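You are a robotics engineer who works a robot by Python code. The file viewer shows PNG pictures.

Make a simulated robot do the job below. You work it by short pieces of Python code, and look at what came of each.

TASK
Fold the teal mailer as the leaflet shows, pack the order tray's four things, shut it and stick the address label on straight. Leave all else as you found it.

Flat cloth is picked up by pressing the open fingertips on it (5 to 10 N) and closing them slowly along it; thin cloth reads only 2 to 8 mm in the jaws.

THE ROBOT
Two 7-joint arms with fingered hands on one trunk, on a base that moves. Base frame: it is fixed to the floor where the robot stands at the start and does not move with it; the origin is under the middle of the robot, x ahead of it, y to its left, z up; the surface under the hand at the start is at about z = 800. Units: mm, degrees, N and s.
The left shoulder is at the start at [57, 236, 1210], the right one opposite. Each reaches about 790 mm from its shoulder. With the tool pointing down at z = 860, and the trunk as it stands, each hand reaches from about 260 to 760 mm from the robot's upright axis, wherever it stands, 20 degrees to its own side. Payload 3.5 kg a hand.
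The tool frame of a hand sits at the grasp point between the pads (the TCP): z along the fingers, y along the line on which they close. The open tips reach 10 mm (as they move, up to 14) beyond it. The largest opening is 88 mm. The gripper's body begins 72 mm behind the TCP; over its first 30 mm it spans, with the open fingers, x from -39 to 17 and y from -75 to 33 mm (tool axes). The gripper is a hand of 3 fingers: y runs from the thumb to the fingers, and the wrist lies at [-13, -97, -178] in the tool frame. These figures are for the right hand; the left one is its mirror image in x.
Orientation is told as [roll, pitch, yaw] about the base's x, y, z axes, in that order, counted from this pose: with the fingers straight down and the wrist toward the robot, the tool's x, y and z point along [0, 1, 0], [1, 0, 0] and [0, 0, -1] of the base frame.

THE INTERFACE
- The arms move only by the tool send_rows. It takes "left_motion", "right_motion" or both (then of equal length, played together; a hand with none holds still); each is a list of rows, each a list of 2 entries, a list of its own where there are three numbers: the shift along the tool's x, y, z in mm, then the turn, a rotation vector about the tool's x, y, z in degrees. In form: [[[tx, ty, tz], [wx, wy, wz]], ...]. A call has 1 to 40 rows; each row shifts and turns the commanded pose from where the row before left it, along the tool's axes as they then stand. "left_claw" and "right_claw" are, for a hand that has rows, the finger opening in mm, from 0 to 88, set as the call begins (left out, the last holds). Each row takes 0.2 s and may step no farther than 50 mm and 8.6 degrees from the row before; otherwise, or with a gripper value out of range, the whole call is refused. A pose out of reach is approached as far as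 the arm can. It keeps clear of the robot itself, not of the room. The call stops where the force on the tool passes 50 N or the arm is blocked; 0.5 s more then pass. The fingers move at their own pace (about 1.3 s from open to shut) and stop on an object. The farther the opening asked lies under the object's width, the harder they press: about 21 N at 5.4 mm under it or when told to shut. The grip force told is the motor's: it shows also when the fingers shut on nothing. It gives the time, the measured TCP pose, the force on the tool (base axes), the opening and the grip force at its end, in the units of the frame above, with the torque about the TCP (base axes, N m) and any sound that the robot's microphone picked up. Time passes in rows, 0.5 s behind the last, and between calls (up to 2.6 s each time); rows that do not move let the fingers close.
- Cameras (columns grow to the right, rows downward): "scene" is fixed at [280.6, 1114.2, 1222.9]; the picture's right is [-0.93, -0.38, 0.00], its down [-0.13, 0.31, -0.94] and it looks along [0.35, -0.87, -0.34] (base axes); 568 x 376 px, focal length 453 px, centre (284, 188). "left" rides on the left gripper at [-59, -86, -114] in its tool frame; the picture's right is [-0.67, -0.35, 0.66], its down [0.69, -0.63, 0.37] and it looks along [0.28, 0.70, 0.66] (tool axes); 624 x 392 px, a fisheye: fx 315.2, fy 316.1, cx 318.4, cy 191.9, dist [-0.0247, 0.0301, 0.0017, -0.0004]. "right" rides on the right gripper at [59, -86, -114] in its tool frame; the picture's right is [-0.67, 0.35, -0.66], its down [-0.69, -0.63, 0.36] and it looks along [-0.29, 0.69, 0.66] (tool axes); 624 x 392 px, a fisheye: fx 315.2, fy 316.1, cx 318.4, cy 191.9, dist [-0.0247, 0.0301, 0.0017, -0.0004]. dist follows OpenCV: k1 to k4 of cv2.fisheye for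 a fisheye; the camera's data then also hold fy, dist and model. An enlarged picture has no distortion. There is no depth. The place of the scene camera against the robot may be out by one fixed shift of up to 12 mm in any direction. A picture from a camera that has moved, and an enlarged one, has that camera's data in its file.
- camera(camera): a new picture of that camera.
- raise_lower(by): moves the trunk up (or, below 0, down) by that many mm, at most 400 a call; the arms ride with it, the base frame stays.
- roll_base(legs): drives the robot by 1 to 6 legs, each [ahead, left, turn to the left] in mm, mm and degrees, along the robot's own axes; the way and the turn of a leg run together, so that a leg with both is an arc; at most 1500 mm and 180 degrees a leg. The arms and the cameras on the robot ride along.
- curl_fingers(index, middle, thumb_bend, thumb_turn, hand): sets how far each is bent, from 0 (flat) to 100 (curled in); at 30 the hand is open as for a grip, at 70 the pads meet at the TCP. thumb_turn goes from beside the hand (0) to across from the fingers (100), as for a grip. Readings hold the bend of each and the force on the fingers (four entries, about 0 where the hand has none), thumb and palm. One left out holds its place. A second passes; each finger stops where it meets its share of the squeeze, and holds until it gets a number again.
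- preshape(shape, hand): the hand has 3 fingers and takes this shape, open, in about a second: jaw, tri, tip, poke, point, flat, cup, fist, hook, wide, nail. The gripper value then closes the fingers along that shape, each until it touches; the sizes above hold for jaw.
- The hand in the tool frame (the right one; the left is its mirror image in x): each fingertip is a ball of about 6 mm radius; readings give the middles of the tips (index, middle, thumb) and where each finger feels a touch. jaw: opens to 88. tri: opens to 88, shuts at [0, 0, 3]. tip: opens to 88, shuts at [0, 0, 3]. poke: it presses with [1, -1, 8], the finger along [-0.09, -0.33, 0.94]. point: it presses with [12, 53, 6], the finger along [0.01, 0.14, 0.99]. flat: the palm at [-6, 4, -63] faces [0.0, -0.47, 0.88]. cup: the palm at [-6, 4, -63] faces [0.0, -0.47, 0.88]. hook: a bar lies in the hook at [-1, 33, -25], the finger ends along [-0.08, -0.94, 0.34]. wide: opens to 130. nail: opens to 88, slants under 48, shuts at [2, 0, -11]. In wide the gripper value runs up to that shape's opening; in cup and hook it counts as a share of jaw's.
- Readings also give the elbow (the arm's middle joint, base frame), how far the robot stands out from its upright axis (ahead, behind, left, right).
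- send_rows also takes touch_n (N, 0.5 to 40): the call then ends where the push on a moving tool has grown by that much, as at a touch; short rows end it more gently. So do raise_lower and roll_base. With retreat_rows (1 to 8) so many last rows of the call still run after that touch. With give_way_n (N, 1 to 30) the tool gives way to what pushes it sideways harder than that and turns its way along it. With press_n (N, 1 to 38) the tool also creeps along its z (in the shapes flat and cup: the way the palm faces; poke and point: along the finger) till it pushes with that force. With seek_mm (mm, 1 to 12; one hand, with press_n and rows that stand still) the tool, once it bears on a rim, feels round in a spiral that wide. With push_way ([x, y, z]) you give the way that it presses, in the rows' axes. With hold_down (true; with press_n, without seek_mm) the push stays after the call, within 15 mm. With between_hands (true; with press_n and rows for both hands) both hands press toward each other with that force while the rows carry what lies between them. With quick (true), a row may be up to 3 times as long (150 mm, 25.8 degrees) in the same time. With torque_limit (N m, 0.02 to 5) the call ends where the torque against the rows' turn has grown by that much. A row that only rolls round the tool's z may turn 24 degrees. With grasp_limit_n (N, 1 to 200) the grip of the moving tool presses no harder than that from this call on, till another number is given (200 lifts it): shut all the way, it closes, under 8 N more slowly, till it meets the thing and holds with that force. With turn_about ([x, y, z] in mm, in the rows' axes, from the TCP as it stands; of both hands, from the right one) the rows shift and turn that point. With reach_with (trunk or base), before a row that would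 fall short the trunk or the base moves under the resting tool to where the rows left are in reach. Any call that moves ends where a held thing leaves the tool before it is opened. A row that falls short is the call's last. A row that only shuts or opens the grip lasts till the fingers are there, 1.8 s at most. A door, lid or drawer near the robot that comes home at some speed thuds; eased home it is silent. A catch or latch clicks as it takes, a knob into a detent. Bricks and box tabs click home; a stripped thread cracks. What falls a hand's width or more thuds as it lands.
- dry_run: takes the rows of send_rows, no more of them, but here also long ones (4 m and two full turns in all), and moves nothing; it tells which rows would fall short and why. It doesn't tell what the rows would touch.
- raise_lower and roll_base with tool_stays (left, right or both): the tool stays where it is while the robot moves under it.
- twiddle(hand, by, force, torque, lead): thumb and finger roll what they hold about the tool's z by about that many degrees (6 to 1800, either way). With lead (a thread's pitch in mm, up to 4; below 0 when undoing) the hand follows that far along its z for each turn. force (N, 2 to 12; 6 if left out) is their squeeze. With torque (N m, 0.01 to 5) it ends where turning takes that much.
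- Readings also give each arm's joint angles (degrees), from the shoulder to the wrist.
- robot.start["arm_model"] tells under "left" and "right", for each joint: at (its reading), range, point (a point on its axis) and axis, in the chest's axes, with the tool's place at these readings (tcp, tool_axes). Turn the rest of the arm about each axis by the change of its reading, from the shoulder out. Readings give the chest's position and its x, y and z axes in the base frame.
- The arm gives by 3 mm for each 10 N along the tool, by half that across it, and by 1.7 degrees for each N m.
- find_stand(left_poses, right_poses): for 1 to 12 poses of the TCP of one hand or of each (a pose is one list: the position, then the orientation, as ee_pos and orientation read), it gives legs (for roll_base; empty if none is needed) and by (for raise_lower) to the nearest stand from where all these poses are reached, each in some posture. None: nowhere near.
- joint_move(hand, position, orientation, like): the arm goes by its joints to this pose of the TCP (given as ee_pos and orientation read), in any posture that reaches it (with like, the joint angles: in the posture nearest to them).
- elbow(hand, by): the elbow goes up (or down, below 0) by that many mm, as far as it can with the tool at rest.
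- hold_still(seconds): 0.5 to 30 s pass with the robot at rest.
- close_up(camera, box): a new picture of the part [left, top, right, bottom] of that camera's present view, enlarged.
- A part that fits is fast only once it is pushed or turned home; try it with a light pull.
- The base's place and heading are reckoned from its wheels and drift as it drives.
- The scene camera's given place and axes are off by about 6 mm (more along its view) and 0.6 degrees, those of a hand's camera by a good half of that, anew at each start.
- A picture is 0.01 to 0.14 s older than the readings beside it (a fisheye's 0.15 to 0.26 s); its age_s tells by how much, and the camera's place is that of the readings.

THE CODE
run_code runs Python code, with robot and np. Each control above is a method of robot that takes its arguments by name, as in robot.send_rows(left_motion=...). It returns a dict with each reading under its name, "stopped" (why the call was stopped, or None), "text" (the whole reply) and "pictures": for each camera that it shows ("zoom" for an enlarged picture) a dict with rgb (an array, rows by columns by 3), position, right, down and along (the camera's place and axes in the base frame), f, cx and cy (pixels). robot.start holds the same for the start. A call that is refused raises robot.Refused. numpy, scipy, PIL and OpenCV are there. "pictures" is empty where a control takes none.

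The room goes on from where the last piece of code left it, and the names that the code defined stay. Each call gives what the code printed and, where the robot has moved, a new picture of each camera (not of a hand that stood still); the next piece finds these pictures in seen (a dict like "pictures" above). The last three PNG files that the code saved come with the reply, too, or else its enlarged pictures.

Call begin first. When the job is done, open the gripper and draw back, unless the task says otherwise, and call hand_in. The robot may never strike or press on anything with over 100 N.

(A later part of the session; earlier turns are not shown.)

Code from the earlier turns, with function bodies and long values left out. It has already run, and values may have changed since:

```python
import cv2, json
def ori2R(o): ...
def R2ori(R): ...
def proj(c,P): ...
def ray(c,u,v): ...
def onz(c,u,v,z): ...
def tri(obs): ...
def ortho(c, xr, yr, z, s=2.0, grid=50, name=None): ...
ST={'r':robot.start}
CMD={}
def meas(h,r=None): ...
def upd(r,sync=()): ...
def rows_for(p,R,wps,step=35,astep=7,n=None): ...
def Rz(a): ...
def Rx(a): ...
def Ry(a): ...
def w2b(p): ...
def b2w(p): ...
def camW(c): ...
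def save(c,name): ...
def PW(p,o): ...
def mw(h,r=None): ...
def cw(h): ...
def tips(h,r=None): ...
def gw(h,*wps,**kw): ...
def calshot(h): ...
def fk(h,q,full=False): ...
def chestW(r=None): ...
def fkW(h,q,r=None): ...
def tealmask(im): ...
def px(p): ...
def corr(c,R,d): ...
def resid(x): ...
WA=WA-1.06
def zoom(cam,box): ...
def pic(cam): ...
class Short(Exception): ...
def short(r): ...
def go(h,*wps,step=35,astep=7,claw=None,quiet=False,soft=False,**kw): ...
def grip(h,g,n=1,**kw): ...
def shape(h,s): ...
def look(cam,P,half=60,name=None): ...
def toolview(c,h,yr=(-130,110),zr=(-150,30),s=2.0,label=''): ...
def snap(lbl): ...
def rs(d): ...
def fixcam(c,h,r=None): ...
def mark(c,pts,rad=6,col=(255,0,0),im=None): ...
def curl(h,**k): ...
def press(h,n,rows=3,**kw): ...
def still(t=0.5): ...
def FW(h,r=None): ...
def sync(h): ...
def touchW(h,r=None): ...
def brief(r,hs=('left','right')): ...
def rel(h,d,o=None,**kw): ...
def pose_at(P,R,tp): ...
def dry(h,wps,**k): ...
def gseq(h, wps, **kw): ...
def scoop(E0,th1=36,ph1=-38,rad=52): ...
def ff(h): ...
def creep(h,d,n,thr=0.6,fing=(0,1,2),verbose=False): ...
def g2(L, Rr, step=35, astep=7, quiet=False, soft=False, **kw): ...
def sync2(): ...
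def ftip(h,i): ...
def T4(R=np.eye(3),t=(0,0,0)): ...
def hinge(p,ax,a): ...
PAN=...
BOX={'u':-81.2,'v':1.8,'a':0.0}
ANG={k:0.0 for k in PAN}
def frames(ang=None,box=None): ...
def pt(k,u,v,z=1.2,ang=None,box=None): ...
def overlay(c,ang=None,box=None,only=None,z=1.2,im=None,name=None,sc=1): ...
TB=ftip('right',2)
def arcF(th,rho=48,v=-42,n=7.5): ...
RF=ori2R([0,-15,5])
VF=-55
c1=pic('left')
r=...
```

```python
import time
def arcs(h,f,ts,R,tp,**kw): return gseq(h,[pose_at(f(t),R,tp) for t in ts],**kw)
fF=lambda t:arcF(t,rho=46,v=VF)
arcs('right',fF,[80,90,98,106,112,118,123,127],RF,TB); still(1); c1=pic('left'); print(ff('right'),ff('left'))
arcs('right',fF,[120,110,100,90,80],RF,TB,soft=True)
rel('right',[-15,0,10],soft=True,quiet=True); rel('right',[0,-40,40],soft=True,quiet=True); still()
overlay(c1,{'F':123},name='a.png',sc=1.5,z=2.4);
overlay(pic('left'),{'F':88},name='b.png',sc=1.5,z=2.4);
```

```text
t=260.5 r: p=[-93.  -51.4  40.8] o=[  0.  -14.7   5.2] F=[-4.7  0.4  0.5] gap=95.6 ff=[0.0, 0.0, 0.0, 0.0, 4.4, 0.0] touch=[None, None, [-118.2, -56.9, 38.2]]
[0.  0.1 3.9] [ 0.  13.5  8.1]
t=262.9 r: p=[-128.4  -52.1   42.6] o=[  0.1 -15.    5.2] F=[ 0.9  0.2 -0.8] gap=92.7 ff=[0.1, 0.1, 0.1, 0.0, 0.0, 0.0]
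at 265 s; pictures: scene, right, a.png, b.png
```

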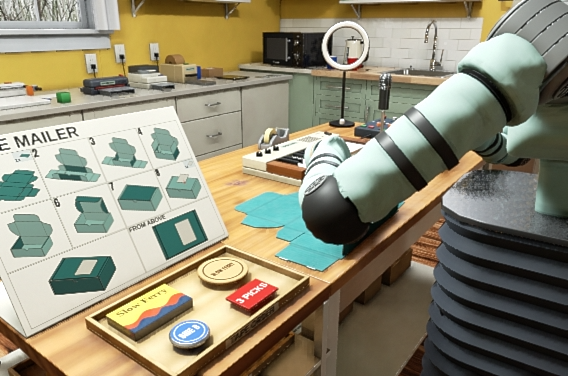

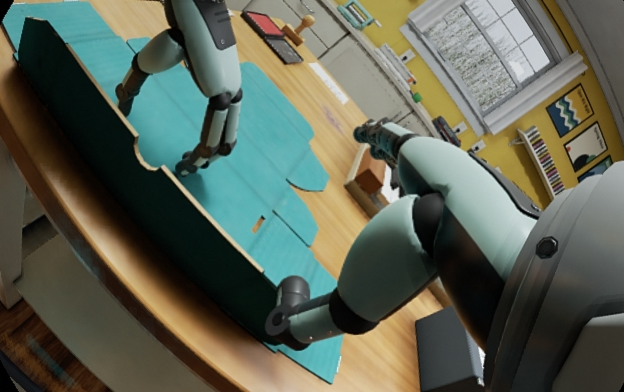

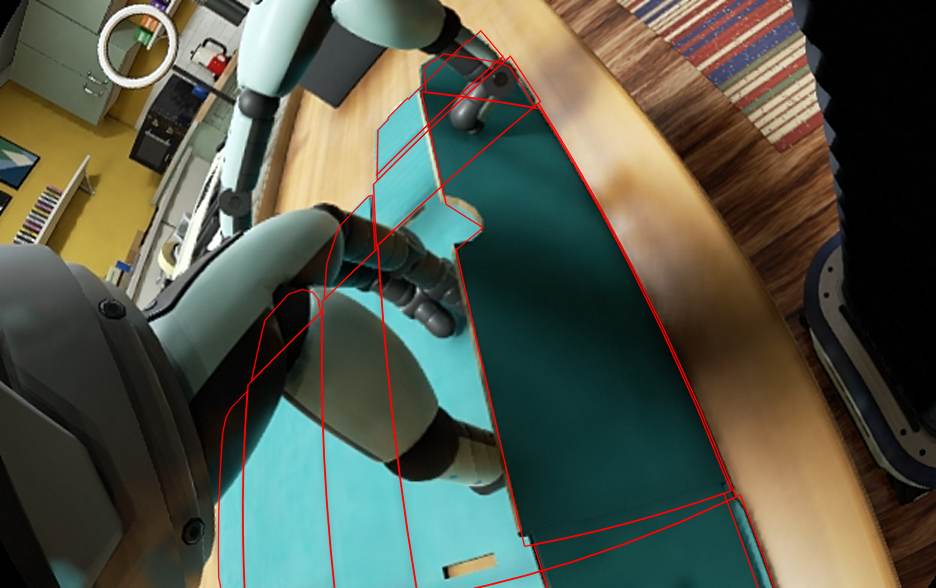

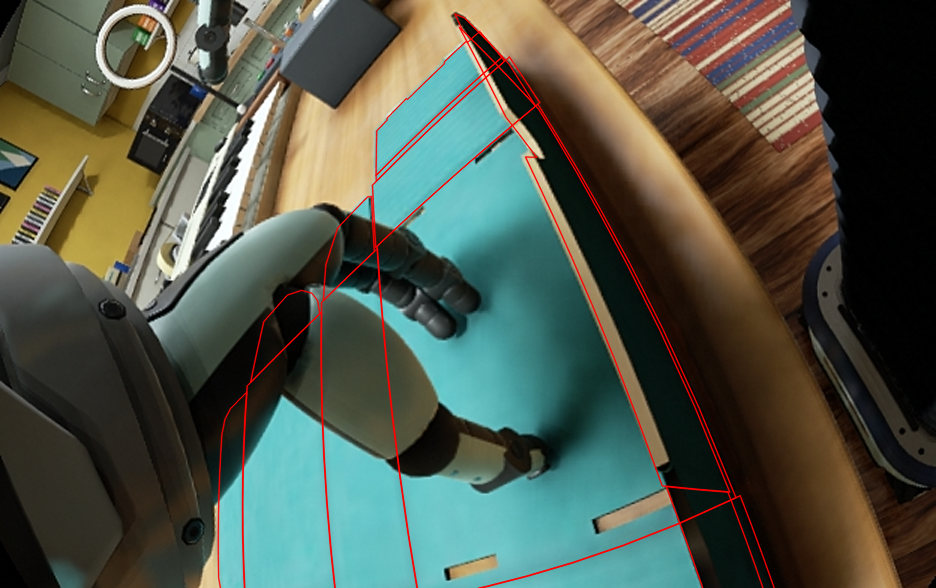

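```python
ANG['F']=87.5
from scipy.optimize import brentq, minimize
def finger_chain(T,x0):
    M=np.array([x0,27,-69.]); L=[45,20,13]; d=np.array(T[1:])-M[1:]; D=min(np.linalg.norm(d),77.9)
    def fw(a): 
        an=np.cumsum([0,a,0.75*a]); return np.cumsum(np.array(L)[:,None]*np.c_[np.cos(an),np.sin(an)],0)
    a=brentq(lambda a:np.linalg.norm(fw(a)[-1])-D,0,2.2); P=fw(a)
    r=np.arctan2(d[1],d[0])-np.arctan2(P[-1,1],P[-1,0]); P=P@np.array([[np.cos(r),np.sin(r)],[-np.sin(r),np.cos(r)]])+M[1:]
    return [M]+[np.array([x0+(T[0]-x0)*f,*P[i]]) for i,f in enumerate((.55,.82))]+[np.array(T,float)]
def thumb_chain(T):
    C=np.array([3,-25,-92.]); T=np.array(T,float); d=T-C; D=min(np.linalg.norm(d),95.9); L=[47,30,19]
    k=3.0 if (T[2]<-6 and -40<T[1]<0 and abs(T[0])<6) else 1.0
    def fw(a): 
        an=np.cumsum([0,a/k,a]); return np.cumsum(np.array(L)[:,None]*np.c_[np.cos(an),np.sin(an)],0)
    a=brentq(lambda a:np.linalg.norm(fw(a)[-1])-D,0,2.0); P=fw(a); r=-np.arctan2(P[-1,1],P[-1,0]); P=P@np.array([[np.cos(r),np.sin(r)],[-np.sin(r),np.cos(r)]])
    e1=d/np.linalg.norm(d); e2=np.array([0,1,-0.6]); e2=e2-e1*(e1@e2); e2/=np.linalg.norm(e2)
    return [C]+[C+P[i,0]*e1+P[i,1]*e2 for i in range(2)]+[T]
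def handmodel(h,T):
    T=np.array(T,float)*([1,1,1] if h=='right' else [-1,1,1]); S=[]
    def cap(n,a,b,r0,r1=None):
        a=np.array(a,float); b=np.array(b,float); m=max(2,int(np.linalg.norm(b-a)/(0.8*r0))+1)
        for f in np.linspace(0,1,m): S.append((n,a+(b-a)*f,r0+((r1 or r0)-r0)*f))
    for n,t,x0 in(('idx',T[0],8),('mid',T[1],-11)):
        c=finger_chain(t,x0); cap(n,c[0],c[1],8,7.5); cap(n,c[1],c[2],7.5,7); cap(n+'tip',c[2],c[3],7,6)
    c=thumb_chain(T[2]); cap('thenar',c[0]*.8+c[1]*.2,c[0]*.35+c[1]*.65,16); cap('thumb',c[1],c[2],9,7.5); cap('thumbtip',c[2],c[3],7.5,6)
    cap('palm',(7,24,-72),(5,-30,-112),11,18); cap('palm',(-11,24,-72),(-16,-30,-112),11,18)
    cap('wrist',(-11,-58,-130),(-13,-97,-178),36,42); cap('cam',(62,-94,-122),(35,-85,-135),23,18)
    N=np.array([s[0] for s in S]); P=np.array([s[1] for s in S])*([1,1,1] if h=='right' else [-1,1,1]); return N,P,np.array([s[2] for s in S])
def polydist(Q,P):
    P=np.array(P,float); A=P; B=np.roll(P,-1,0); d=B-A
    t=np.clip(((Q[:,None]-A)*d).sum(-1)/(d*d).sum(-1),0,1); D=np.linalg.norm(Q[:,None]-A-t[...,None]*d,axis=-1).min(1)
    c=((A[:,1]>Q[:,None,1])!=(B[:,1]>Q[:,None,1]))&(Q[:,None,0]<d[:,0]*(Q[:,None,1]-A[:,1])/(d[:,1]+1e-12)+A[:,0])
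    return np.where(c.sum(1)%2==1,0,D)
OBS={'keyb':([138,-800,0],[400,-158,70]),'disp':([-60,-450,0],[60,-325,90]),'tray':([-160,232,0],[70,560,35])}
def clear(hm,pose,ang=None,box=None,thr=8,skip=(),other=None):
    N,P,Rr=hm; p,R=pose; X=np.asarray(p)+P@R.T; out={}
    def add(k,d):
        for n in set(N):
            if (n,k) in skip or n in skip: continue
            v=d[N==n].min()
            if v<thr: out[n+'-'+k]=round(float(v),1)
    for k,F in frames(ang,box).items():
        Q=(X-F[:3,3])@F[:3,:3]; add(k,np.hypot(polydist(Q[:,:2],PAN[k][3]),np.maximum(np.abs(Q[:,2]-1.2)-1.2,0))-Rr)
    add('table',np.where(X[:,0]>-180,X[:,2],np.hypot(X[:,0]+180,np.maximum(X[:,2],0)))-Rr)
    for k,(a,b) in OBS.items(): add(k,np.linalg.norm(np.maximum(np.maximum(np.array(a)-X,X-np.array(b)),0),axis=1)-Rr)
    if other:
        (N2,P2,R2),(p2,M2)=other; X2=np.asarray(p2)+P2@M2.T; add('other',(np.linalg.norm(X[:,None]-X2,axis=-1)-R2).min(1)-Rr)
    return out
def curhm(h): return handmodel(h,ST['r'][h+'_fingertips'])
def drawhm(c,hm,pose,im=None,col=(255,255,0)):
    im=c['rgb'].copy() if im is None else im
    for q,r in zip(np.asarray(pose[0])+hm[1]@pose[1].T,hm[2]): mark(c,[q],r,col,im)
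    return im
c=pic('right'); save(cv2.resize(drawhm(c,curhm('left'),mw('left')),None,fx=2,fy=2),'a.png')
JAW=lambda g:[[5,6+g/2,3],[-9,6+g/2,3],[0,-6-g/2,2]]
def mir(T): return (np.array(T,float)*[-1,1,1]).tolist()
for g,uu,vv,roll in[(55,-100,45,0),(55,-100,45,20),(55,-95,45,28),(40,-100,55,25),(88,-100,30,25)]:
    hm=handmodel('left',mir(JAW(g))); R=Ry(-roll)@ori2R([0,0,-90]); ps=pose_at([uu,vv,8.5],R,[0,0,3])
    print(g,uu,vv,roll,clear(hm,ps,{'B':123},skip=('idxtip','midtip','thumbtip')))
```

```text
55 -100 45 0 {'thenar-lid': -0.2, 'wrist-lid': -9.4, 'palm-lid': -16.1, 'mid-lid': 3.9, 'wrist-tuck': -1.1, 'palm-tuck': 4.9, 'thenar-dL': 3.8, 'wrist-dL': -17.1, 'palm-dL': -8.5}
55 -100 45 20 {'idx-base': 7.3, 'thenar-F': 4.3, 'idx-F': 6.8, 'wrist-lid': -8.4, 'palm-lid': 0.9, 'wrist-tuck': -4.8, 'palm-tuck': 5.2, 'wrist-dL': -10.0, 'palm-dL': 3.0}
55 -95 45 28 {'idx-base': 6.0, 'thenar-F': -0.4, 'idx-F': 2.0, 'palm-F': 2.7, 'wrist-lid': 3.0, 'wrist-tuck': 5.4, 'thenar-feL': 5.8, 'wrist-dL': 2.4}
40 -100 55 25 {'idx-base': 5.6, 'thenar-F': -1.5, 'idx-F': 1.3, 'palm-F': 4.1, 'wrist-lid': 7.0, 'thenar-feL': 0.8, 'wrist-dL': 2.6}
88 -100 30 25 {'thenar-F': -1.3, 'idx-F': 2.4, 'palm-F': 5.2, 'wrist-lid': -3.8, 'wrist-tuck': -3.7, 'wrist-dL': -1.6}
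at 265 s; pictures: a.png
```

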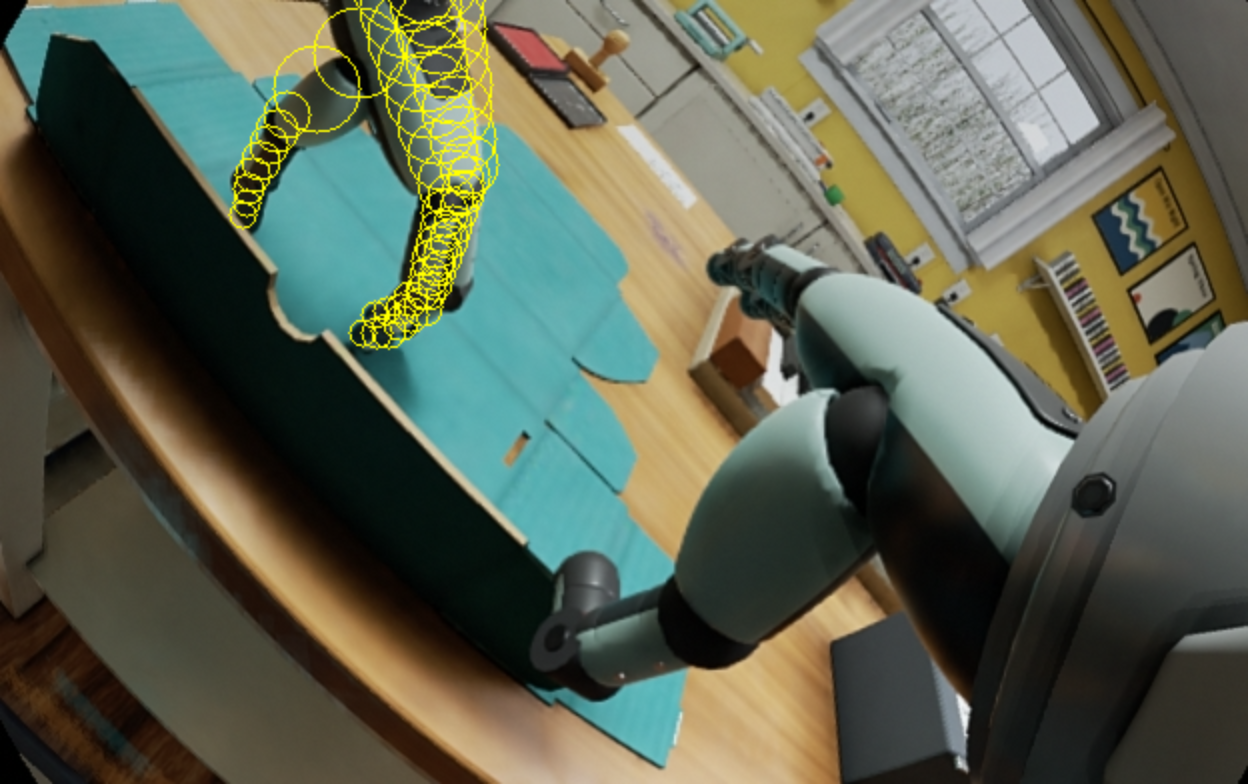

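```python
def settle(h,t=1.5):
    r=still(t); CMD[h]=meas(h); print(h,r[h+'_fingertips'],r[h+'_bend'],r[h+'_finger_gap']); return r
sync2()
gw('right',([-100,-130,120],[0,0,0]),quiet=True)
rel('left',[0,0,30],quiet=True,soft=True); sync('left'); gw('left',([-100,50,100],[0,0,-60]),([-141,40,100],[0,0,0]),quiet=True)
grip('left',30,n=3)
shape('right','hook'); settle('right'); curl('right',thumb_bend=25,thumb_turn=0); settle('right')
gw('right',([60,-90,120],[0,0,0]),([195,-20,60],[0,0,0])); sync2()
print(ST['r']['right_joint angles'],tips('right'))
Rp=ori2R([0,-2.5,0]); P0=pt('F',-59.3-36,38)
def tiltpose(a,ax=np.array([-140.3,0,1.2])):
    M=Ry(-a); return pose_at(ax+M@(P0-ax),M@Rp,[0,0,3])
dry('left',[tiltpose(0),tiltpose(15),tiltpose(28)]);
look('scene',tips('right')[0]+[0,0,20],70,'a.png');
```

```text
right hook [[7.3, 28.0, -14.5], [-9.1, 32.7, -8.1], [42.0, 42.1, -35.8]] [59.0, 50.0, 73.0, 13.0] 40.1
right [[6.0, 27.8, -13.9], [-9.1, 31.7, -8.8], [41.1, 41.0, -35.4]] [60.0, 53.0, 75.0, 14.0] 39.7
right [[6.0, 27.8, -13.9], [-9.1, 31.7, -8.8], [91.2, -25.6, -68.3]] [60.0, 53.0, 34.0, 2.0] [0.0, 0.1, 0.0, 0.0, 0.0, 0.0]
right [[6.0, 27.8, -13.9], [-9.1, 31.7, -8.8], [90.7, -27.5, -69.3]] [60.0, 53.0, 30.0, 1.0] 99.9
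t=281.4 r: p=[195.3 -18.8  61. ] o=[-0.1  0.4  0.4] F=[ 0.8 -0.5 -0.3] gap=100.2 ff=[0.0, 0.0, 0.0, 0.1, 0.1, 0.0]
[67.5, 5.1, -39.1, 39.6, 37.5, -69.4, 63.4] [[222.7 -12.8  74.3]
 [227.4 -28.   69.4]
 [168.   71.5 130.1]]
7 every row is in reach
left fingertips at the last pose, as now bent (base frame): [[434.0, 225.0, 840.0], [437.0, 239.0, 840.0], [399.0, 239.0, 821.0]]
at 282 s; pictures: scene, right, left, a.png
```

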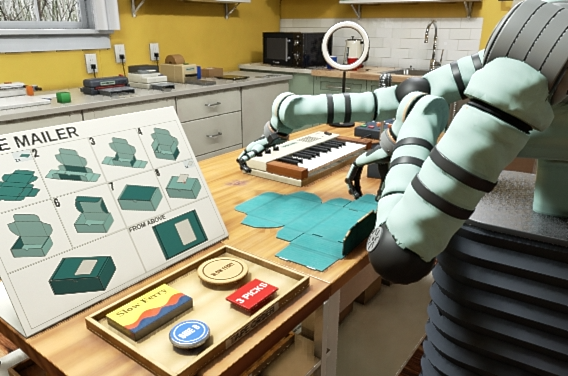

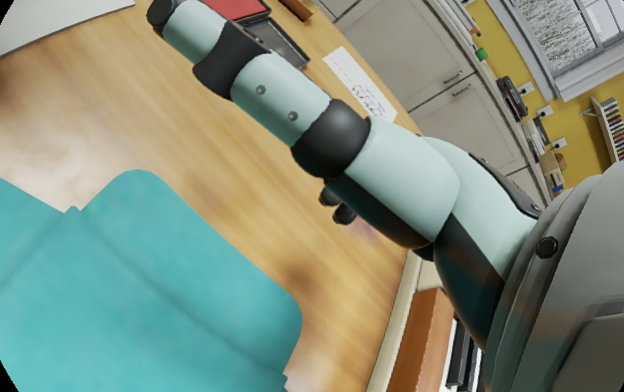

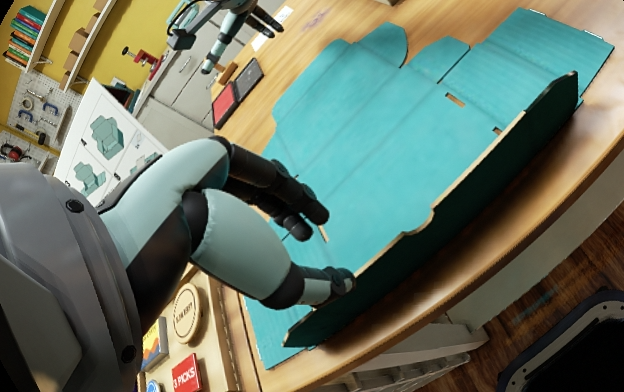

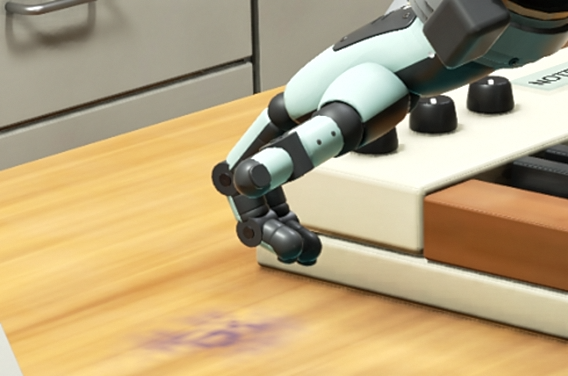

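```python
gw('left',tiltpose(0),step=15); sync('left'); gw('left',tiltpose(0),quiet=True)
r=grip('left',0,n=4,grasp_limit_n=15); brief(r,('left',)); print(r['left_fingertips'],r['left_gripper_force'])
gseq('left',[tiltpose(a) for a in(4,8,12,16)]); still()
z=look('scene',[60,0,20],150); overlay(z,name='a.png',sc=1.5);
```

```text
t=283.2 l: p=[-144.6   40.7   39.2] o=[ 0.1 -2.4 -0.1] F=[ 0.4 -0.2 -0.5] gap=28.1 ff=[0.1, 0.1, 0.1, 0.0, 0.0, 0.1]
t=286.2 l: p=[-139.2   40.    41.3] o=[ 0.  -2.4 -0.1] F=[ 0.1 -0.   0. ] gap=0.0 ff=[10.0, 4.5, 0.0, 0.0, 14.4, 0.0] touch=[[-140.8, 33.1, 38.8], [-139.7, 49.8, 39.2], [-143.4, 39.9, 38.4]]
[[-5.9, 2.1, 3.2], [8.5, 2.6, 3.1], [-1.3, -8.4, 1.9]] 15.2
t=287.5 l: p=[-150.7   38.6   38.6] o=[ -0.  -18.4   0.1] F=[-0.4 -0.5  3.1] gap=0.0 ff=[11.2, 5.0, 0.1, 0.1, 15.4, 0.0] touch=[[-150.4, 31.7, 35.5], [-150.8, 48.0, 34.9], [-154.3, 37.3, 35.7]]
at 288 s; pictures: scene, left, a.png
```

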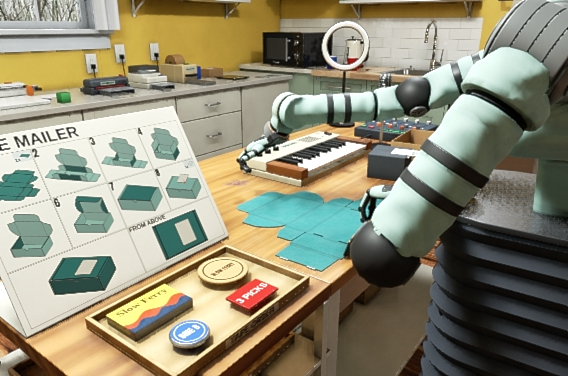

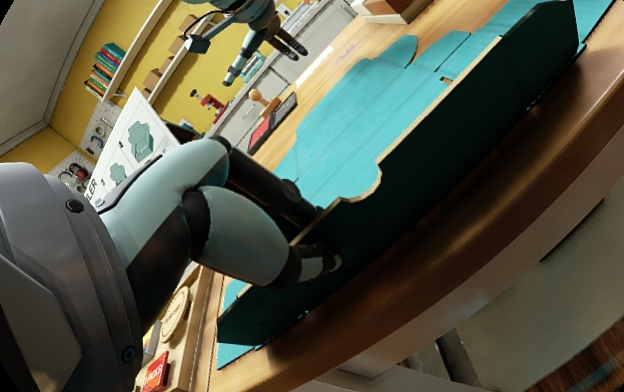

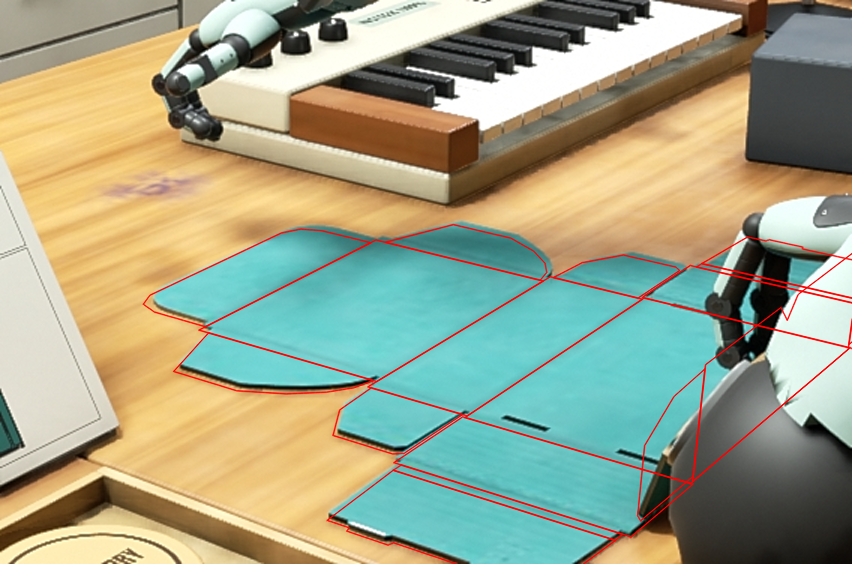

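```python
def elb(): 
    r=ST['r']; print({h:(b2w(r[h+'_elbow']).round(0).tolist(),r[h+'_joint angles']) for h in('left','right')})
elb(); print(fkW('left',ST['r']['left_joint angles'])[2]); print(ST['r']['left_torque'])
r=upd(robot.elbow(hand='left',by=80)); elb(); brief(r,('left',))
```

```text
{'left': ([-301.0, 336.0, 143.0], [28.7, 27.4, -78.8, 127.4, 14.3, -122.9, 124.6]), 'right': ([-143.0, -188.0, 276.0], [67.5, 5.1, -39.1, 39.5, 37.5, -69.3, 63.4])}
[[-434.2  167.2  398. ]
 [-425.6  234.   399.4]
 [-389.8  272.9  326.2]
 [-299.2  337.6  144.8]
 [-290.6  242.3  138.7]
 [-300.4   52.3  178.7]
 [-255.1   52.2  147.4]]
[-0.03, 0.0, -0.02]
{'left': ([-188.0, 311.0, 223.0], [55.3, 27.6, -100.7, 127.3, 43.1, -139.7, 164.0]), 'right': ([-143.0, -189.0, 275.0], [67.5, 5.1, -39.1, 39.6, 37.5, -69.3, 63.4])}
t=289.0 l: p=[-150.3   38.5   38.3] o=[ -0.1 -18.5   0.1] F=[-0.6  0.9  4.4] gap=0.0 ff=[11.5, 5.1, 0.1, 0.1, 15.6, 0.1] touch=[[-150.0, 32.4, 35.5], [-150.7, 46.9, 35.9], [-153.5, 37.1, 35.1]]
at 289 s; pictures: scene
```

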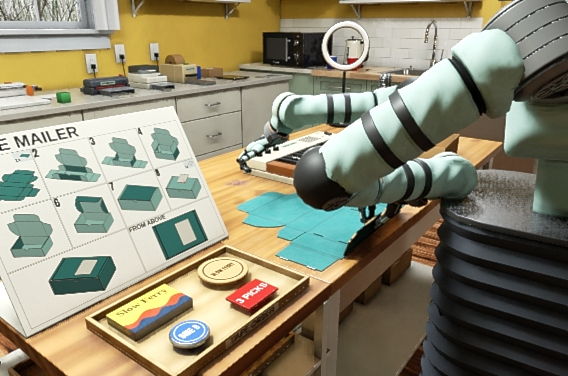

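```python
r=upd(robot.elbow(hand='left',by=-50)); elb()
def tp2(a,dz=1.5):
    p,R=tiltpose(a); return (p+[0,0,dz],R)
gseq('left',[tp2(a) for a in(20,24,28)]); still(); elb()
z=look('scene',[60,0,20],150); overlay(z,name='a.png',sc=1.5);
```

```text
{'left': ([-244.0, 332.0, 175.0], [40.9, 28.7, -88.6, 127.4, 27.9, -132.1, 142.7]), 'right': ([-143.0, -189.0, 275.0], [67.5, 5.1, -39.1, 39.6, 37.6, -69.4, 63.4])}
t=290.9 l: p=[-158.    39.4   36.8] o=[  0.  -30.7   0.1] F=[-0.  -1.3  4.3] gap=0.0 ff=[11.6, 5.3, 0.0, 0.1, 15.0, 0.0] touch=[[-156.9, 32.9, 34.4], [-157.1, 48.4, 33.5], [-160.5, 38.7, 33.3]]
{'left': ([-264.0, 328.0, 164.0], [37.5, 27.2, -95.6, 123.6, 10.8, -134.4, 145.8]), 'right': ([-143.0, -189.0, 279.0], [67.5, 5.1, -39.1, 39.4, 37.5, -69.2, 63.4])}
at 291 s; pictures: scene, left, a.png
```

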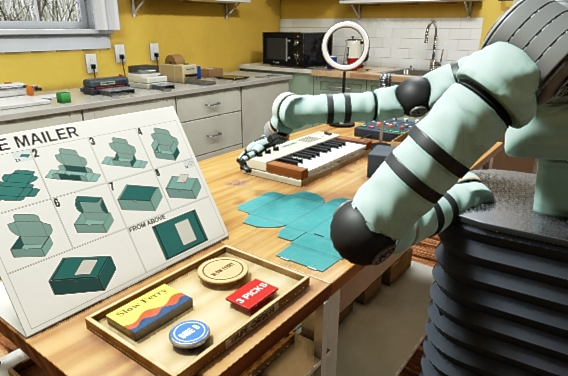

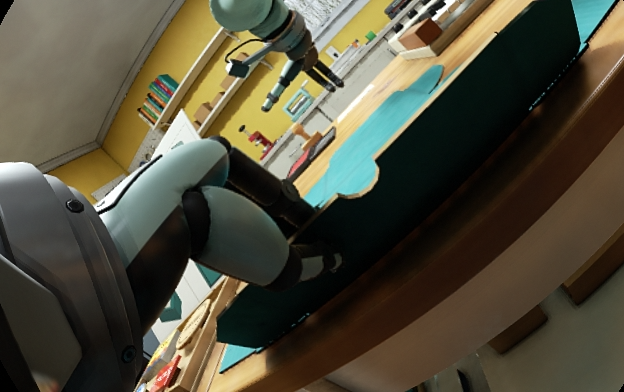

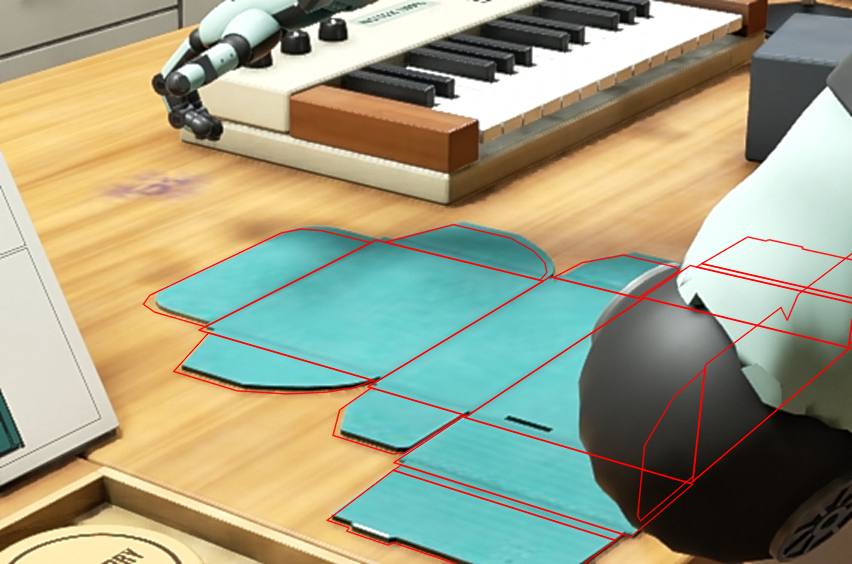

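```python
def wrench(h,n=8):
    F=[];T=[];P=[]
    for i in range(n):
        r=upd(robot.hold_still(seconds=0.5)); F.append(FW(h)); T.append(Rz(WA).T@np.array(r[h+'_torque'])); P.append(mw(h)[0])
    return np.mean(F,0),np.mean(T,0),np.mean(P,0)
F,T,P=wrench('left',12); ax=np.array([-142,40,1.2]); print(F,T.round(3).tolist(),P,(T+np.cross((P-ax)/1000,F)).round(3).tolist())
overlay(pic('left'),{'F':62},{'u':-83},name='a.png',sc=1.5);
overlay(look('right',[60,0,0],150),{'F':62},{'u':-83},name='b.png',sc=1);
```

```text
[ 0.1 -1.3  3. ] [-0.015, -0.001, -0.03] [-157.9   39.6   37. ] [0.03, 0.051, -0.009]
at 297 s; pictures: scene, a.png, b.png
```

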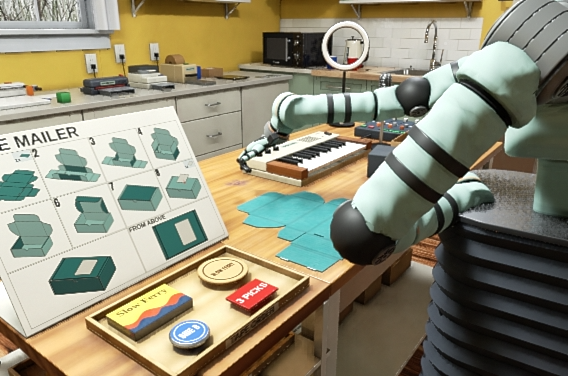

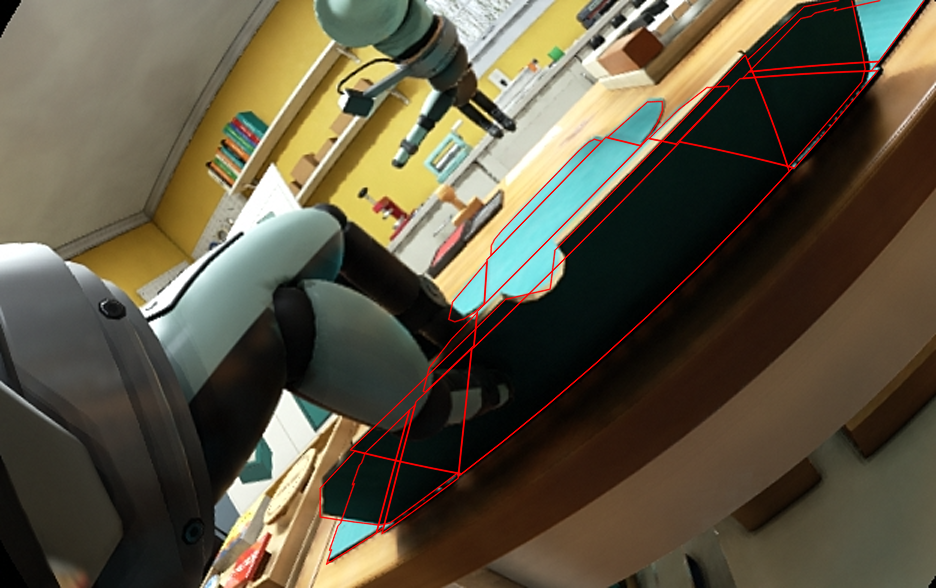

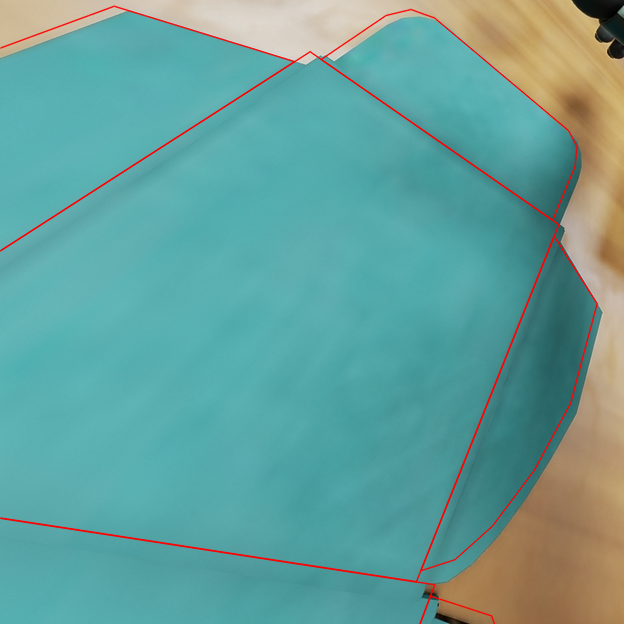

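```python
gseq('left',[tp2(a) for a in(24,20,16,12,8,4,0)])
F,T,P=wrench('left',6); ax=np.array([-142,40,1.2]); print(F,T.round(3).tolist(),P,(T+np.cross((P-ax)/1000,F)).round(3).tolist())
sync('right'); gw('right',([100,-100,150],[0,0,0]),([0,-260,180],[0,10,0]))
shape('right','flat'); settle('right'); curl('right',thumb_bend=25,thumb_turn=0); settle('right')
c1=pic('right'); ortho(c1,(-200,200),(-520,-100),0,2,20,'a.png'); ortho(c1,(-200,200),(-520,-100),80,2,20,'b.png');
```

```text
t=299.3 l: p=[-140.8   38.4   40.7] o=[ 0.  -2.4 -0.1] F=[ 0.4 -0.3 -0.2] gap=0.0 ff=[10.1, 4.4, 0.0, 0.0, 14.1, 0.0] touch=[[-141.4, 35.3, 37.5], [-141.2, 49.1, 37.7], [-145.1, 39.0, 38.5]]
[-0.   0.1  0.2] [-0.014, -0.029, 0.028] [-140.8   38.3   40.7] [-0.02, -0.031, 0.028]
t=305.6 r: p=[  -1.  -258.6  175.2] o=[ 0.1 10.  -0. ] F=[-0.1  0.6  0.6] gap=99.6 ff=[0.0, 0.0, 0.0, 0.0, 0.0, 0.1]
right flat [[8.6, 80.2, -18.9], [-9.2, 84.9, -12.5], [41.4, 44.0, -39.5]] [0.0, 4.0, 33.0, 6.0] 0.3
right [[9.6, 81.4, -20.0], [-8.7, 89.2, -16.0], [33.4, 47.0, -39.4]] [0.0, 0.0, 70.0, 0.0] 0.3
right [[10.3, 80.4, -18.9], [-8.7, 89.2, -16.0], [75.0, 18.1, -48.6]] [0.0, 0.0, 32.0, 3.0] [0.1, 0.0, 0.1, 0.0, 0.1, 0.1]
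right [[9.7, 80.2, -19.7], [-8.7, 89.2, -16.0], [91.5, -26.5, -69.7]] [0.0, 0.0, 29.0, 1.0] 128.3
at 311 s; pictures: scene, right, left, a.png, b.png
```

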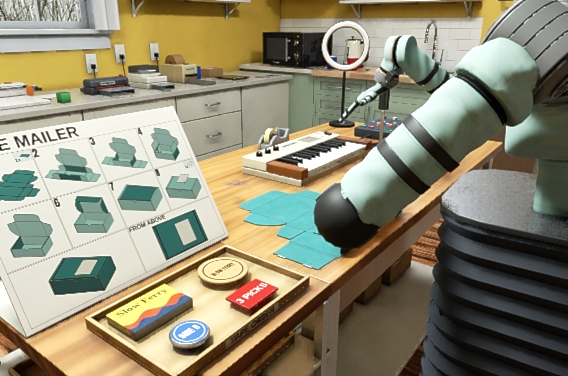

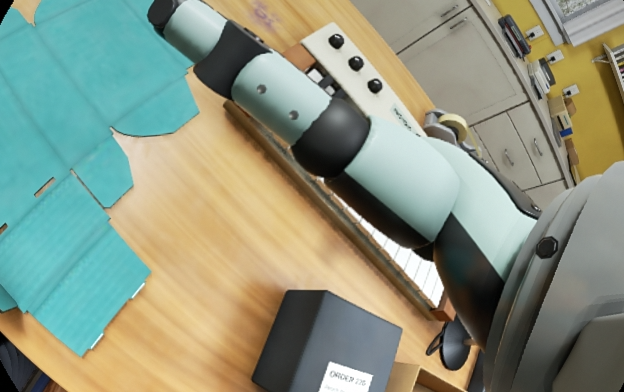

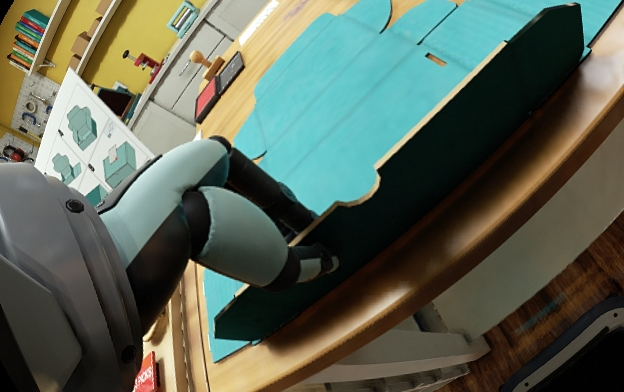

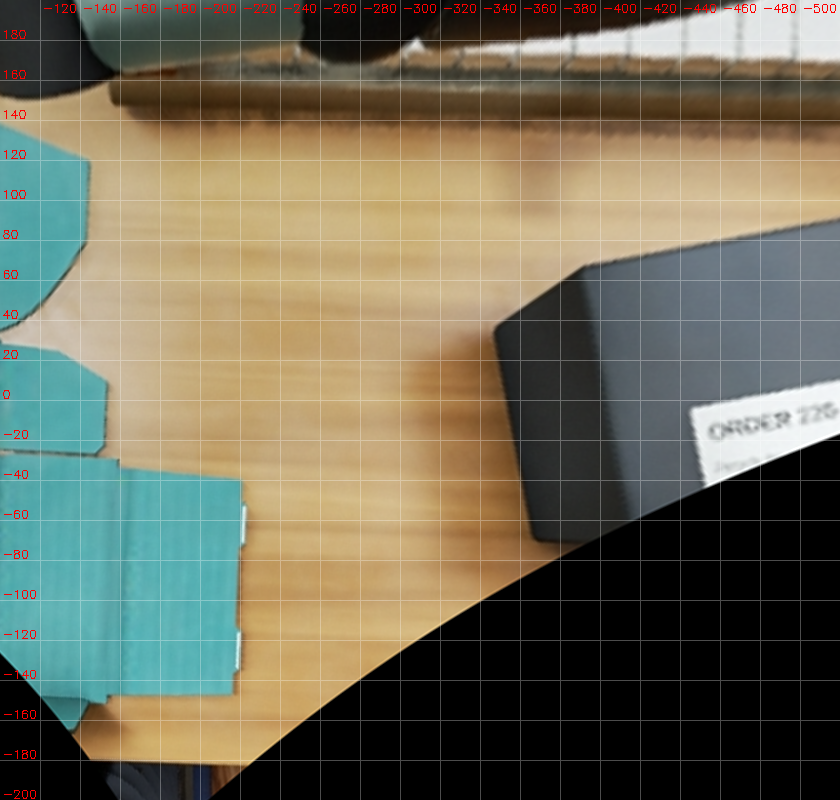

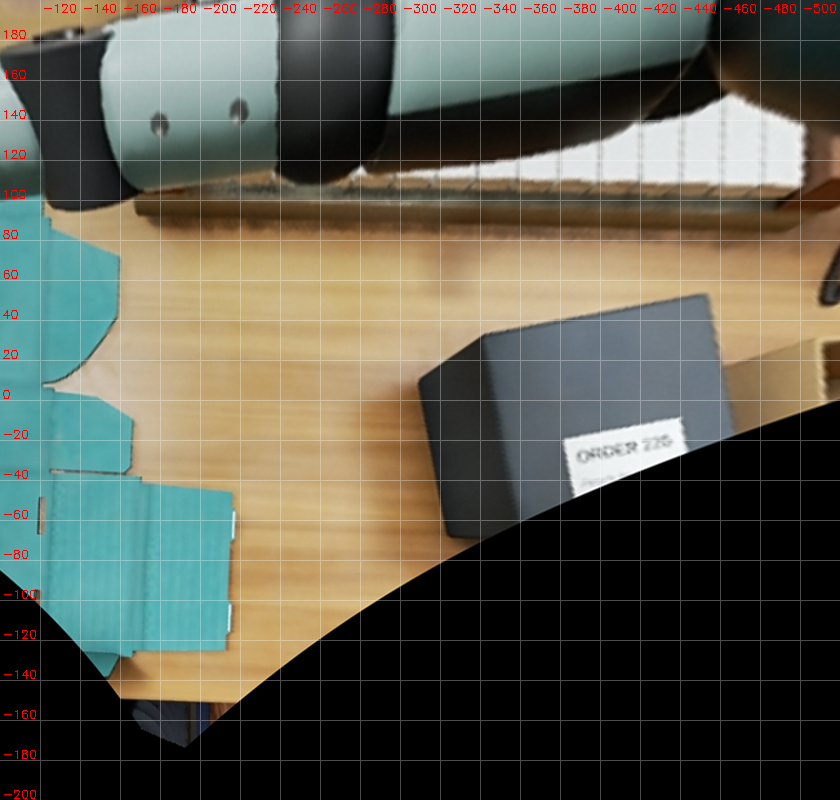

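```python
def classes(im):
    f=cv2.GaussianBlur(im,(0,0),0.7).astype(np.float32); R_,G,B=f[...,0],f[...,1],f[...,2]; gb=(G+B)/2
    teal=((gb-R_)/(gb+4)>0.27)&(B>0.7*G)&(B<1.25*G)&(G>7)
    wood=((R_-B)/(R_+5)>0.12)&(R_>=G)&(R_>45)
    return teal,wood
def sil(c,ang,box,sc=1,zs=(2.4,0.0),only=None):
    H,W=c['rgb'].shape[:2]; m=np.zeros((H*sc,W*sc),np.uint8); F=frames(ang,box); fish=c.get('model')=='fisheye'
    for k,(_,_,_,P) in PAN.items():
        if only and k not in only: continue
        Q=PQ[k]
        for z in zs:
            X=Q@F[k][:3,:2].T+F[k][:3,2]*z+F[k][:3,3]
            ok=((X-c['position'])@c['along'])>(-20 if fish else 10)
            if ok.sum()<3: continue
            uv=np.clip(proj(c,X[ok])*sc-.5,-4000,4000); cv2.fillPoly(m,[(uv*16).astype(np.int32)],255,cv2.LINE_AA,4)
    return m
PQ={k:np.concatenate([np.linspace(v[3][i],v[3][(i+1)%len(v[3])],max(2,int(np.linalg.norm(np.subtract(v[3][i],v[3][(i+1)%len(v[3])]))/15)),endpoint=False) for i in range(len(v[3]))]) for k,v in PAN.items()}
def fit(cams,pars=('u','v','a'),commit=True,ang=None,box=None,step=4):
    ang={**ANG,**(ang or {})}; box={**BOX,**(box or {})}
    Ws=[]
    for c in cams:
        t,w=classes(c['rgb']); Ws.append(w.astype(np.float32)-t.astype(np.float32))
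    def unpack(x):
        a=dict(ang); b=dict(box)
        for p,v in zip(pars,x): (a if p in ang else b)[p]=float(v)
        return a,b
    def cost(x):
        a,b=unpack(x); return sum(float((cv2.erode(sil(c,a,b),np.ones((1,1),np.uint8))*Wt).sum()) for c,Wt in zip(cams,Ws))/255
    x0=np.array([ang[p] if p in ang else box.get(p,0) for p in pars],float)
    for st in(step,1.0):
        s=minimize(cost,x0,method='Nelder-Mead',options=dict(initial_simplex=np.vstack([x0,x0+np.eye(len(x0))*st]),xatol=.1,fatol=2,maxfev=120*len(x0))); x0=s.x
    a,b=unpack(x0); print('fit',{p:round(float(v),1) for p,v in zip(pars,x0)})
    if commit: ANG.update(a); BOX.update(b)
    return a,b
def views(cams,name='a.png',ang=None,box=None,**k):
    ims=[overlay(c,ang,box,**k) for c in cams]; H=max(i.shape[0] for i in ims)
    save(np.hstack([np.pad(i,((0,H-i.shape[0]),(0,0),(0,0))) for i in ims]),name)
t0=time.time(); cs=[pic('right'),pic('left'),look('scene',[30,0,0],170)]
fit(cs,('u','v','a','F')); print(time.time()-t0); views(cs)
OBS['disp']=([-75,-470,0],[55,-347,75]); OBS['keyb']=([146,-800,0],[400,-155,70])
```

```text
fit {'u': -81.5, 'v': -5.1, 'a': -2.8, 'F': 94.2}
11.25232744216919
at 311 s; pictures: a.png
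```

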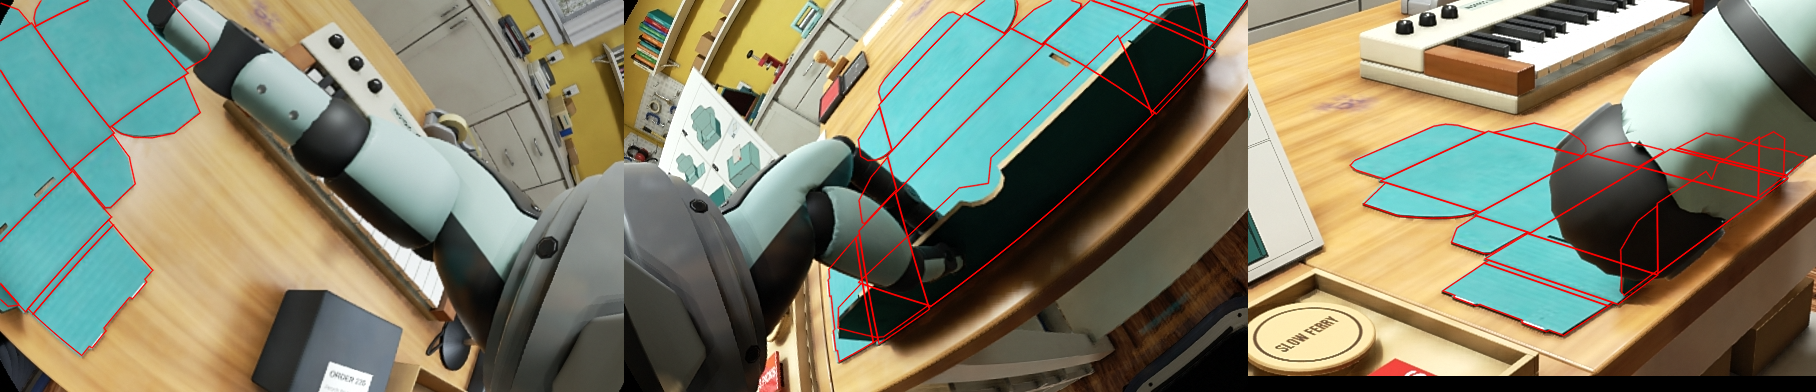

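```python
ANG['F']=88
TI=ftip('right',0); hmR=curhm('right')
def bw(u,v,z): return pt('base',u,v,z)
def RB(pitch,yaw=85,roll=0): return Rz(BOX['a'])@Ry(-roll)@ori2R([0,pitch,yaw])
def arcB(th,rho=42,v=-70,n=7.4): return pt('B',59.3+rho,v,1.2-n,ang={'B':th})
path=[pose_at(bw(88,-170,60),RB(-3),TI),pose_at(bw(88,-165,9),RB(-3),TI),pose_at(bw(88,-127,9),RB(-3),TI),pose_at(bw(95,-100,9),RB(-9),TI),pose_at(bw(101,-70,9),RB(-15),TI)]
for ps in path: print(clear(hmR,ps,skip=[('idx','beR'),('mid','beR'),'idxtip','midtip'],thr=14))
arc=[(t,pose_at(arcB(t),RB(-15-min(8,(t-20)/5)),TI)) for t in(22,40,60,80,100,123)]
for t,ps in arc: print(t,clear(hmR,ps,{'B':t},thr=12))
dry('right',path+[a[1] for a in arc],step=48,astep=8.4);
```

```text
{}
{'mid-table': 9.9, 'cam-disp': 4.3, 'wrist-disp': 10.1}
{'mid-table': 9.9}
{'mid-B': 14.0, 'mid-dR': 12.3, 'mid-table': 9.5}
{'idx-B': 11.5, 'mid-B': 6.8, 'mid-lid': 6.6, 'mid-dR': 7.8, 'idx-table': 13.9, 'mid-table': 9.0}
22 {'idx-B': -4.5, 'midtip-B': 0.7, 'idxtip-B': -5.8, 'mid-B': -1.7, 'idx-lid': 4.7, 'midtip-lid': -0.4, 'idxtip-lid': 4.7, 'mid-lid': -3.5, 'idx-beR': 4.8, 'midtip-beR': 9.3, 'idxtip-beR': 8.2, 'mid-beR': 0.5, 'idx-dR': 6.8, 'midtip-dR': 1.8, 'idxtip-dR': 8.4, 'mid-dR': -7.5, 'midtip-table': 2.9, 'idxtip-table': 4.1, 'mid-table': 10.0}
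40 {'idx-B': -6.6, 'midtip-B': 6.1, 'idxtip-B': -6.6, 'mid-B': 2.7, 'idx-lid': -0.1, 'midtip-lid': 5.9, 'idxtip-lid': 1.5, 'mid-lid': 3.5, 'idx-beR': 0.8, 'midtip-beR': 12.0, 'palm-beR': 11.8, 'idxtip-beR': 7.3, 'mid-beR': 3.6, 'idx-dR': 1.8, 'midtip-dR': 6.9, 'idxtip-dR': 5.3, 'mid-dR': -3.3}
60 {'idx-B': -7.2, 'midtip-B': 11.9, 'idxtip-B': -6.6, 'mid-B': 8.9, 'idx-lid': -4.0, 'midtip-lid': 11.9, 'idxtip-lid': -0.7, 'mid-lid': 10.3, 'idx-beR': -3.8, 'palm-beR': 9.2, 'idxtip-beR': 6.5, 'mid-beR': 8.1, 'idx-dR': -3.8, 'idxtip-dR': 3.0, 'mid-dR': 6.2}
80 {'idx-B': -4.2, 'idxtip-B': -3.0, 'idx-lid': -3.9, 'idxtip-lid': -0.7, 'idx-beR': -1.8, 'palm-beR': 11.5, 'idxtip-beR': 7.1, 'idx-dR': -6.4, 'idxtip-dR': 2.8}
100 {'idx-B': 0.8, 'idxtip-B': 0.2, 'idx-lid': 1.1, 'idxtip-lid': 2.2, 'idx-beR': 2.8, 'idxtip-beR': 8.6, 'idx-dR': 1.0, 'idxtip-dR': 4.8}
123 {'idx-B': 5.0, 'idxtip-B': 0.2, 'idx-lid': 6.5, 'idxtip-lid': 6.5, 'idx-beR': 8.6, 'idxtip-beR': 11.0, 'idx-dR': 7.5, 'idxtip-dR': 8.6}
21 every row is in reach
right fingertips at the last pose, as now bent (base frame): [[504.0, 93.0, 844.0], [526.0, 96.0, 844.0], [387.0, 12.0, 847.0]]
at 311 s; pictures: scene
```

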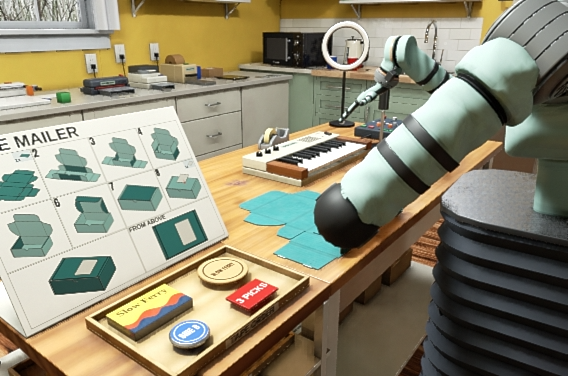

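```python
p,R=mw('right'); z=look('scene',p+R@[0,10,-70],110)
save(cv2.resize(np.hstack([z['rgb'],drawhm(z,hmR,(p,R))]),None,fx=1.5,fy=1.5),'a.png')
for pit in(3,8):
    for vv in(-163,-130): print(pit,vv,clear(hmR,pose_at(bw(88,vv,9),RB(pit,85),TI),thr=25,skip=['idx','mid','idxtip','midtip']))
```

```text
3 -163 {'cam-disp': 24.7}
3 -130 {}
8 -163 {}
8 -130 {}
at 311 s; pictures: a.png
```

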